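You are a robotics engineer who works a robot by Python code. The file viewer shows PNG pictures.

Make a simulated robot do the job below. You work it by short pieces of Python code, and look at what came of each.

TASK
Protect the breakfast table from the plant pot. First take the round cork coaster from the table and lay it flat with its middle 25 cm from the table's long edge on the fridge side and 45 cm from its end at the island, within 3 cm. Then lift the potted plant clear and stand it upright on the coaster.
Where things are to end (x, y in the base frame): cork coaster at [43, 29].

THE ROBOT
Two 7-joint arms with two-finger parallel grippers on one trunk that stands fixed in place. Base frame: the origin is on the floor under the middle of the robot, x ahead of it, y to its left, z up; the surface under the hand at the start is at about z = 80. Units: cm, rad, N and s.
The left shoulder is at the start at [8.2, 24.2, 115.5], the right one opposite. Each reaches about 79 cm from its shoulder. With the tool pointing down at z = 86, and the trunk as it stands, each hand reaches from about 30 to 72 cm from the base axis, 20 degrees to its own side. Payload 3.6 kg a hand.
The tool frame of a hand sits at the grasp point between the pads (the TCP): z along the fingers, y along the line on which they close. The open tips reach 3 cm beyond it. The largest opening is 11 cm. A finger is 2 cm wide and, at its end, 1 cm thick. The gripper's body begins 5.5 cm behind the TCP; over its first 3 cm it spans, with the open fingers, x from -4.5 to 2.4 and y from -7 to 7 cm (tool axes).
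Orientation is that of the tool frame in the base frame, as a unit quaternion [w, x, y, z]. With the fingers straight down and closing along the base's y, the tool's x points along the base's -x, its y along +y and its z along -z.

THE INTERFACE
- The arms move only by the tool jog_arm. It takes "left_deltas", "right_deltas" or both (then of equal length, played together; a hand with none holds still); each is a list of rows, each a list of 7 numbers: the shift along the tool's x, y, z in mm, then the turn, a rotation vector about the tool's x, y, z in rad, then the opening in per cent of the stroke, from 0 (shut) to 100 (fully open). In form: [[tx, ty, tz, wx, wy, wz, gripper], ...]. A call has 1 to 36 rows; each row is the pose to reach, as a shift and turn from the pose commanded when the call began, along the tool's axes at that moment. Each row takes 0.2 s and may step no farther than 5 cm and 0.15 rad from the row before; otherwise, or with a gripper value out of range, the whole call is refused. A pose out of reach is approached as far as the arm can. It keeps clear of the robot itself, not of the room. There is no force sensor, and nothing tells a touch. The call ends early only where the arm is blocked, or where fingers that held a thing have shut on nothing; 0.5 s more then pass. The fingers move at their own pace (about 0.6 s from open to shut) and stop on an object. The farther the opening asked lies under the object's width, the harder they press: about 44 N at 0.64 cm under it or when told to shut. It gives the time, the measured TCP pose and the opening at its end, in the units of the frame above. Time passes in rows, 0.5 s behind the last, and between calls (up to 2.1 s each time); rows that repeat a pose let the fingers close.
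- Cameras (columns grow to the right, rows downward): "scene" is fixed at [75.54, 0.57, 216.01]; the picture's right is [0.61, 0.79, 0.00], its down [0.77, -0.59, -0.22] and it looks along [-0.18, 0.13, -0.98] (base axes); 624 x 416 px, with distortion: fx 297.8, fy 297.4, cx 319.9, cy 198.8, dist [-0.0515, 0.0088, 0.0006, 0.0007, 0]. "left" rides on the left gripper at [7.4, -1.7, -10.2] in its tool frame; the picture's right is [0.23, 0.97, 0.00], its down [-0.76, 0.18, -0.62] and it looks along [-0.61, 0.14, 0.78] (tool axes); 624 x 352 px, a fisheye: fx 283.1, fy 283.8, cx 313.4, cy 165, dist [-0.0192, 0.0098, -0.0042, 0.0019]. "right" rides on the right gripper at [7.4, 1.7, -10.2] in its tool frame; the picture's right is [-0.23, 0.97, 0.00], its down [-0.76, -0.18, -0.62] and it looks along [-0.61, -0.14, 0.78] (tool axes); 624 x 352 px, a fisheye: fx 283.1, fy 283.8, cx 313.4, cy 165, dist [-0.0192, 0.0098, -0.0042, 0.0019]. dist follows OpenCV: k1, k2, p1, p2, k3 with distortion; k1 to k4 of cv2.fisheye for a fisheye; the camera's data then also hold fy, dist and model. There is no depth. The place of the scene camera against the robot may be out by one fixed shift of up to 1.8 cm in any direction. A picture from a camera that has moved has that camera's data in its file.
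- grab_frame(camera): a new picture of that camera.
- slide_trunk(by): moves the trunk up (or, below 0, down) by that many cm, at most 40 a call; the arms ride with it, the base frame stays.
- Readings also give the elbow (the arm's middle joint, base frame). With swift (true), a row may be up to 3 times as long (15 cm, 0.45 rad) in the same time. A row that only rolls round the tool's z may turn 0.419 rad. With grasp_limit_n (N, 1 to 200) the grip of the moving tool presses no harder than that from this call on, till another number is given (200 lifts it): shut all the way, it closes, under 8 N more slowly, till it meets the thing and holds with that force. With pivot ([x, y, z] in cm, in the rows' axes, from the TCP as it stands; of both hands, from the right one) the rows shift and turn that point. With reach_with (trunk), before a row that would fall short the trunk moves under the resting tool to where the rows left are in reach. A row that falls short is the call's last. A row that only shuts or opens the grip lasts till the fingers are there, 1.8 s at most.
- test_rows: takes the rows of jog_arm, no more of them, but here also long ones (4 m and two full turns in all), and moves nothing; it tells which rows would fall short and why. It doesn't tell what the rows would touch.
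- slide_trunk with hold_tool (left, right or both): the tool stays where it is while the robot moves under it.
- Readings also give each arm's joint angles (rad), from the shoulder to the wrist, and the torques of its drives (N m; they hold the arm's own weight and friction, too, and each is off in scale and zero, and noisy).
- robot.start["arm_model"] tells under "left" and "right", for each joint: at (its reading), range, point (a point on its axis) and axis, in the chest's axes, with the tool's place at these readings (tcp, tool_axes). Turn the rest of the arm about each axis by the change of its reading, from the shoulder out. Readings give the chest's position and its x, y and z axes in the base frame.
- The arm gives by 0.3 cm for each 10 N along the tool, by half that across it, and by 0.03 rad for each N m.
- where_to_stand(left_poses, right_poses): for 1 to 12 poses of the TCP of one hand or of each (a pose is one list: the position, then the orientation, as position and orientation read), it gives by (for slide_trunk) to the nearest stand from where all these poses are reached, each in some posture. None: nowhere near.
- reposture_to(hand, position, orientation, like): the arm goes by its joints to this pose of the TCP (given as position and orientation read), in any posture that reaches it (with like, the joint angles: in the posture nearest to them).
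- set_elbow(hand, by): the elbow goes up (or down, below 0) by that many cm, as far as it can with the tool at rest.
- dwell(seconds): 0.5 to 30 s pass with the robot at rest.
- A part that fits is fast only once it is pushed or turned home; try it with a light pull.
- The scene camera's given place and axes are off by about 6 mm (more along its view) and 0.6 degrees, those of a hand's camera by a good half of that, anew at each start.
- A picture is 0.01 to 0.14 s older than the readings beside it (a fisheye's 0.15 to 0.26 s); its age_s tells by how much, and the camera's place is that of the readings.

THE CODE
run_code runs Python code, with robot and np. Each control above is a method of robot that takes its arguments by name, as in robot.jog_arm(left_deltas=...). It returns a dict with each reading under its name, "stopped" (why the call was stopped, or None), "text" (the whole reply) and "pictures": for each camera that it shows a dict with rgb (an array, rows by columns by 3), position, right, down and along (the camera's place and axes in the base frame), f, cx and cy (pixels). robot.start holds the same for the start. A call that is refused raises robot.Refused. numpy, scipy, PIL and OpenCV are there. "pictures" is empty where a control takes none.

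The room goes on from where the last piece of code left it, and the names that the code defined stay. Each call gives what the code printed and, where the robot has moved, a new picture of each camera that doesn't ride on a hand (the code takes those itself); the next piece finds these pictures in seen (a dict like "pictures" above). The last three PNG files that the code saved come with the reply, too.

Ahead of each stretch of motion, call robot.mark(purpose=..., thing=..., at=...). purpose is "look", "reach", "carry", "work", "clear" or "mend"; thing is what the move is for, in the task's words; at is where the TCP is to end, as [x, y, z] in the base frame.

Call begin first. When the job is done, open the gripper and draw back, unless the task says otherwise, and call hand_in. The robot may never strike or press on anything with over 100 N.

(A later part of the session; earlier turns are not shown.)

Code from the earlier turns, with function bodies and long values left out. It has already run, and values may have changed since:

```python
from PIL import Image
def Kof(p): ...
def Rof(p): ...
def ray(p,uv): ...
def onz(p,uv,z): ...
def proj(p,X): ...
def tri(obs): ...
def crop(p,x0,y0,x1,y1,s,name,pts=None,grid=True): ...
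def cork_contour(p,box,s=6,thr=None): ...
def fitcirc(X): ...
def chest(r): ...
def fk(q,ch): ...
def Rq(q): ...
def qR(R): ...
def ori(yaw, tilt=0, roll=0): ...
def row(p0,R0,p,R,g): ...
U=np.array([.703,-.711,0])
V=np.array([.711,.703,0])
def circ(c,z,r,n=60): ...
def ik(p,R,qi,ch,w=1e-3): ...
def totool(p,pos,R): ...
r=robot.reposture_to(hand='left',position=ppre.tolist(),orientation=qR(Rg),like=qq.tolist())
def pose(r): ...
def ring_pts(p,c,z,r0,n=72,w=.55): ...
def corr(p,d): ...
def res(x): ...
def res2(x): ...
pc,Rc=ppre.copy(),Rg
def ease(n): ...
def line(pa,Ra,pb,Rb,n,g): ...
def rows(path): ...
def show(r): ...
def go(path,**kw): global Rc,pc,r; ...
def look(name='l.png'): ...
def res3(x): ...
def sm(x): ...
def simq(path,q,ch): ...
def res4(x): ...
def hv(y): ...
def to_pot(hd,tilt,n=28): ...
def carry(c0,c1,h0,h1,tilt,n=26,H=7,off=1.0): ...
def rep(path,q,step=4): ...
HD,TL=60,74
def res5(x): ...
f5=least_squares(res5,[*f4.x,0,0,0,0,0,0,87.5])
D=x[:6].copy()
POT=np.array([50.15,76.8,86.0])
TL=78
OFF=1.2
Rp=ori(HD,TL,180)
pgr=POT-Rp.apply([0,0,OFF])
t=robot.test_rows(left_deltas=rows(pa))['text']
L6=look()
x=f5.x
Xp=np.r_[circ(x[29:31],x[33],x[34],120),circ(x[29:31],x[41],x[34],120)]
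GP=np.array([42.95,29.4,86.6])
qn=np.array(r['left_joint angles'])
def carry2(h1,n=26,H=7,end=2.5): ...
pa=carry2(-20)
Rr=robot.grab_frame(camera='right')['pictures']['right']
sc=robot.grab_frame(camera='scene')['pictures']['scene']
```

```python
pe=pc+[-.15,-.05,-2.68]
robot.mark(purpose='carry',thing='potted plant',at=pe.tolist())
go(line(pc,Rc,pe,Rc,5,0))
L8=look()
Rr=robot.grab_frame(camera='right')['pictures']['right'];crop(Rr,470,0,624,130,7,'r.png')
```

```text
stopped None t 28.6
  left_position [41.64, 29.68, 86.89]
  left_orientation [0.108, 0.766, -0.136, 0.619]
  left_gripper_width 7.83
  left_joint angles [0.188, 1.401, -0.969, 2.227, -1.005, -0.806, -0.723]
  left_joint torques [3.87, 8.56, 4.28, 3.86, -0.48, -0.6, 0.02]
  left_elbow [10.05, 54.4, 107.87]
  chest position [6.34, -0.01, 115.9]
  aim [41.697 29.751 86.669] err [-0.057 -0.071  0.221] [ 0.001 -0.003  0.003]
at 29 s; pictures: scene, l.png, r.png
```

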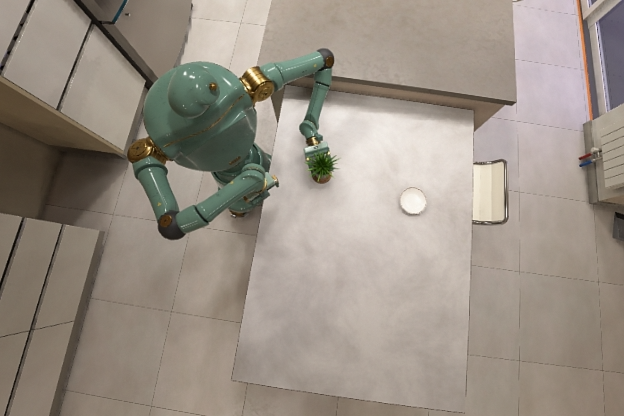

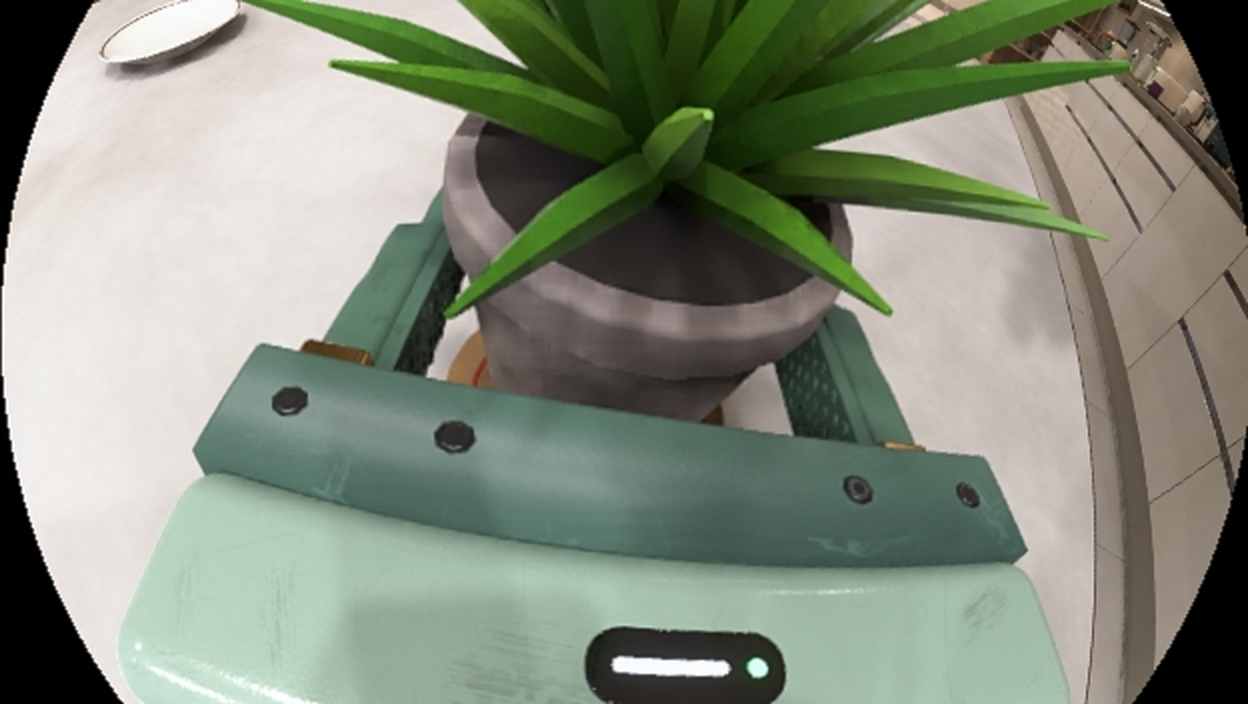

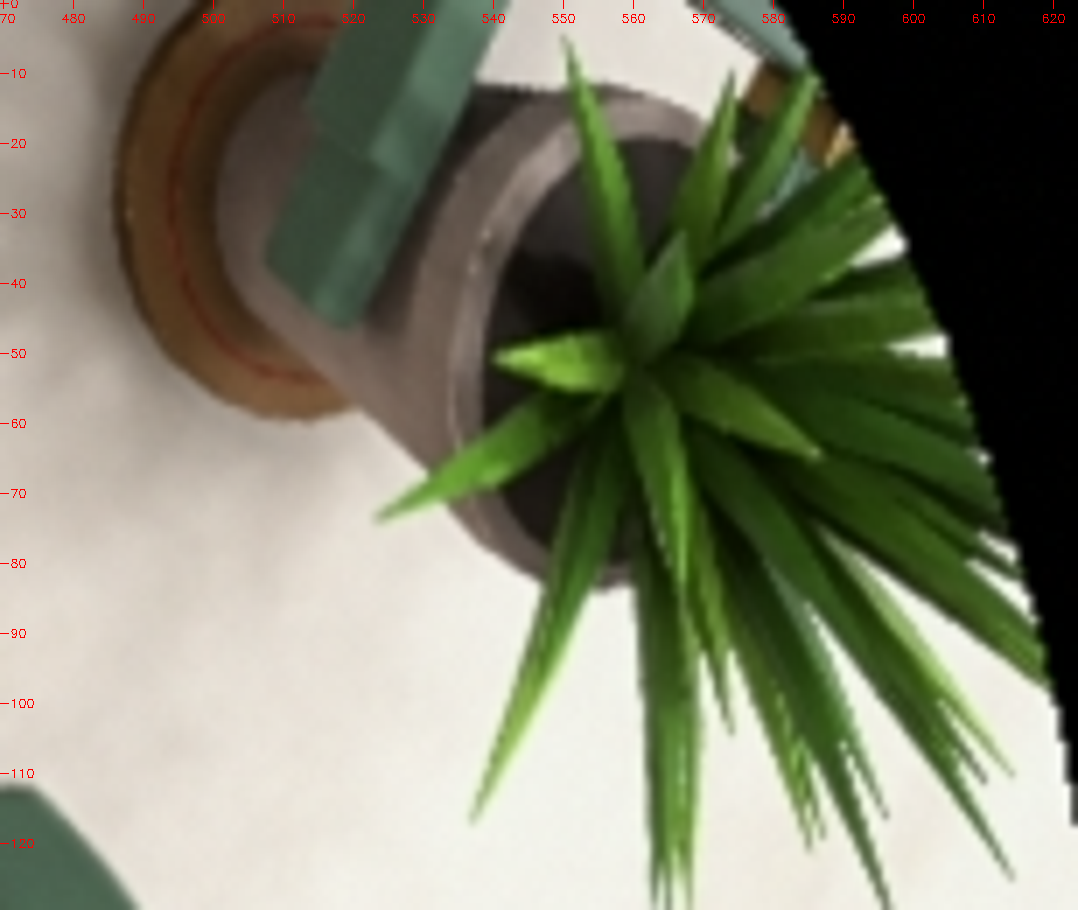

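```python
pw=pc-Rc.apply([0,0,12.5])+[0,0,.5]
pa=[(pc,Rc,100)]+line(pc,Rc,pw,Rc,8,100)
t=robot.test_rows(left_deltas=rows(pa))['text'];print(t);assert 'every row' in t
robot.mark(purpose='clear',thing='potted plant',at=pw.tolist())
go(pa)
L9=look()
Rr=robot.grab_frame(camera='right')['pictures']['right'];crop(Rr,470,0,624,130,7,'r.png')
sc=robot.grab_frame(camera='scene')['pictures']['scene'];crop(sc,260,90,440,225,6,'s.png')
```

```text
every row is in reach
stopped None t 31.1
  left_position [30.24, 33.86, 89.77]
  left_orientation [0.107, 0.766, -0.135, 0.62]
  left_gripper_width 11.01
  left_joint angles [-0.045, 1.754, -1.192, 2.393, -1.213, -1.314, -0.283]
  left_joint torques [2.39, 10.1, 2.0, 3.27, -0.4, -0.7, -0.06]
  left_elbow [10.17, 55.2, 118.3]
  chest position [6.33, -0.01, 115.89]
  aim [30.208 33.933 89.768] err [ 0.032 -0.073  0.002] [ 0.004 -0.001  0.003]
at 31 s; pictures: scene, l.png, r.png, s.png
```

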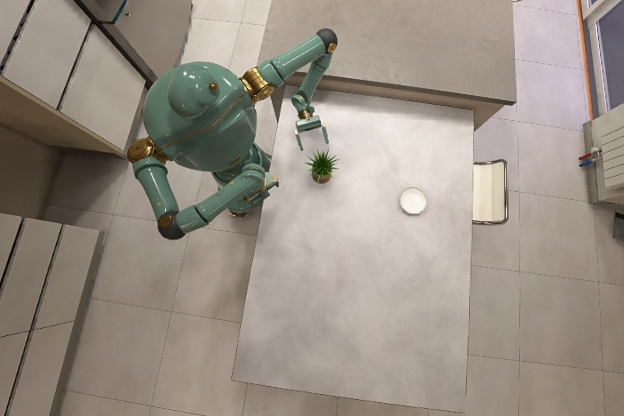

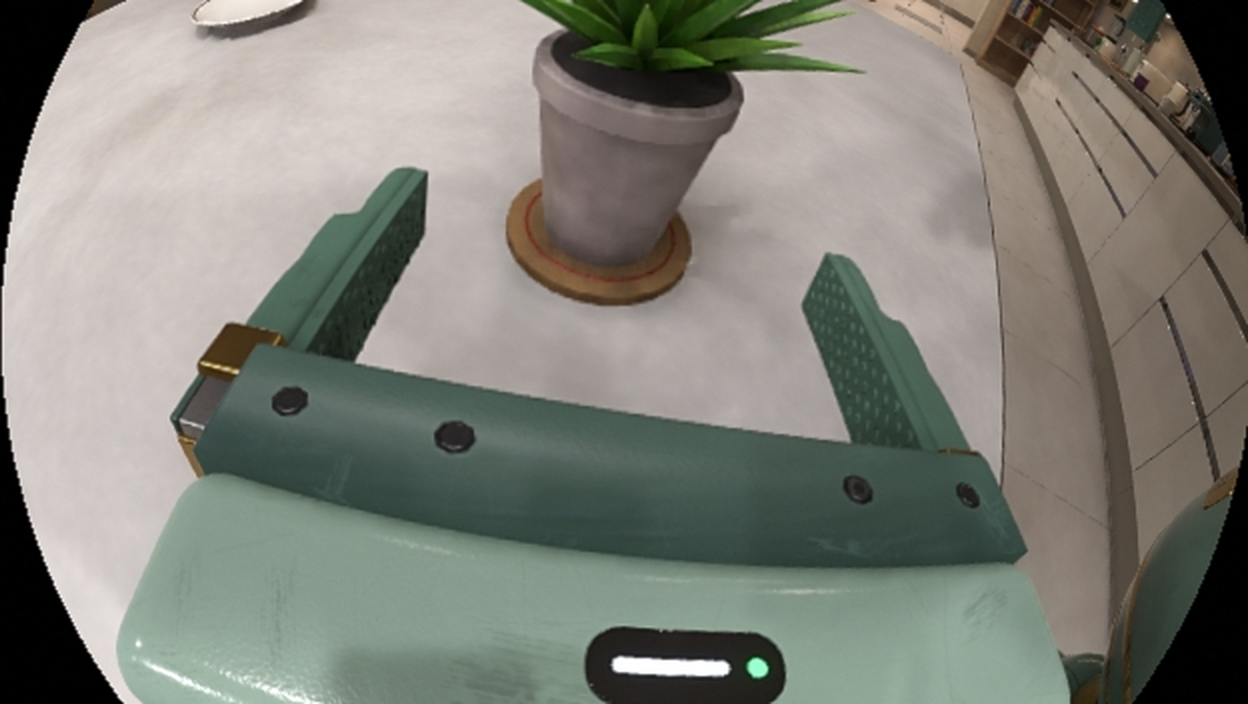

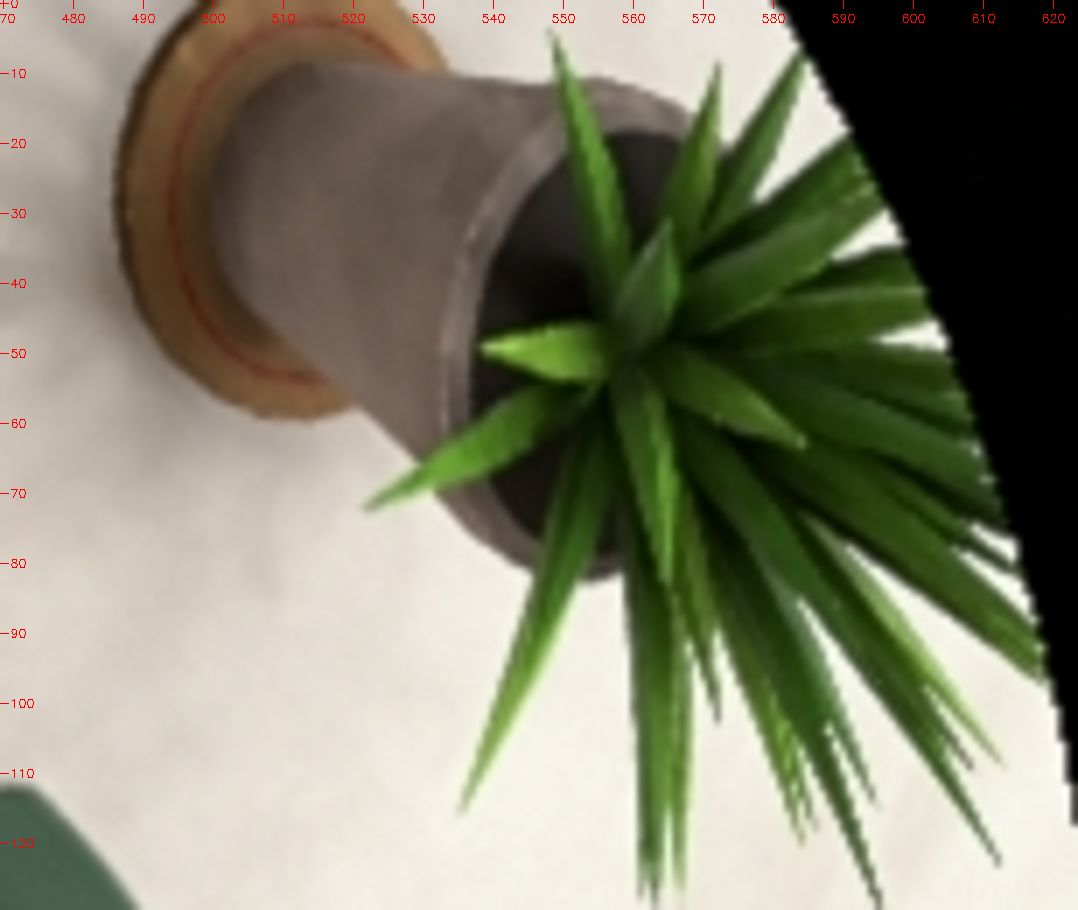

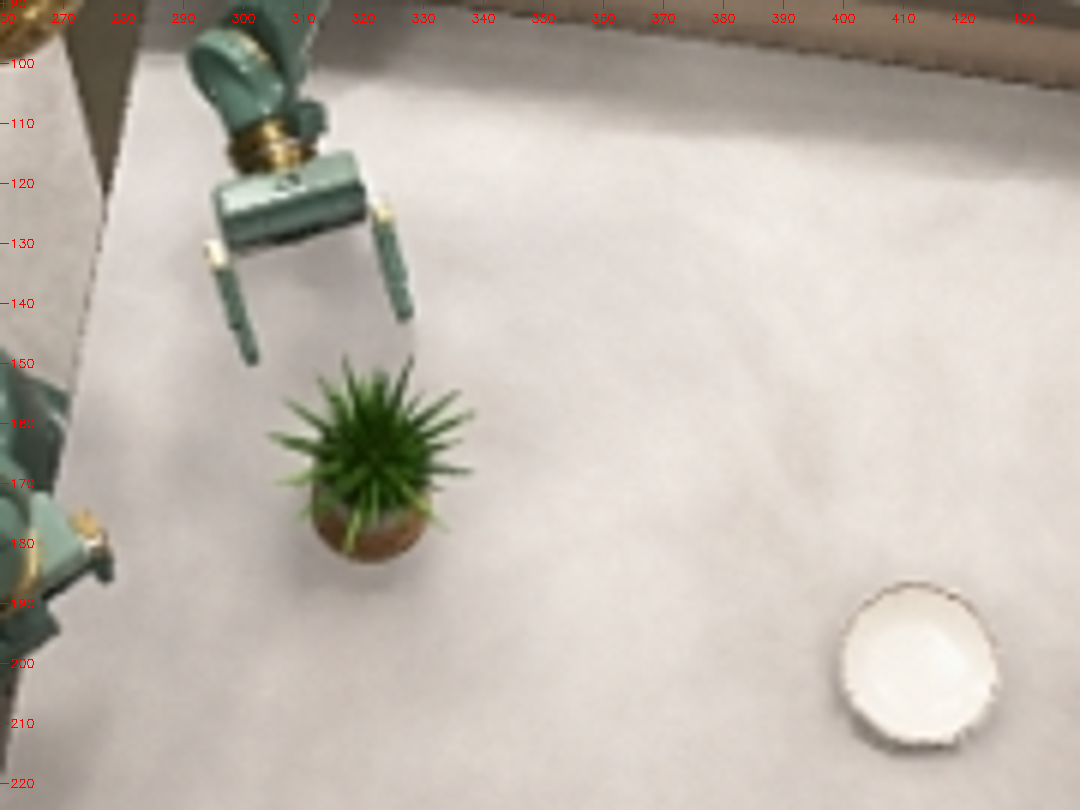

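```python
Lc=corr(L9,D);rp=ring_pts(Lc,(42.95,29.4),80.55,3.8,w=.5);c=fitcirc(onz(Lc,rp,80.55))[0];print(len(rp),c)
c3=np.array([c[0],c[1],0]);e=onz(Lc,[(500.5,200),(496,120)],79.95)@V
print('from long edge',c3@V-e,'from island end',c3@U+36.3)
```

```text
47 [42.805 29.474  3.774]
from long edge [25.004 24.95 ] from island end 45.43582302498082
at 31 s; pictures: none, as the robot has not moved
```

Request:
hand_in()

```text
Handed in.
```

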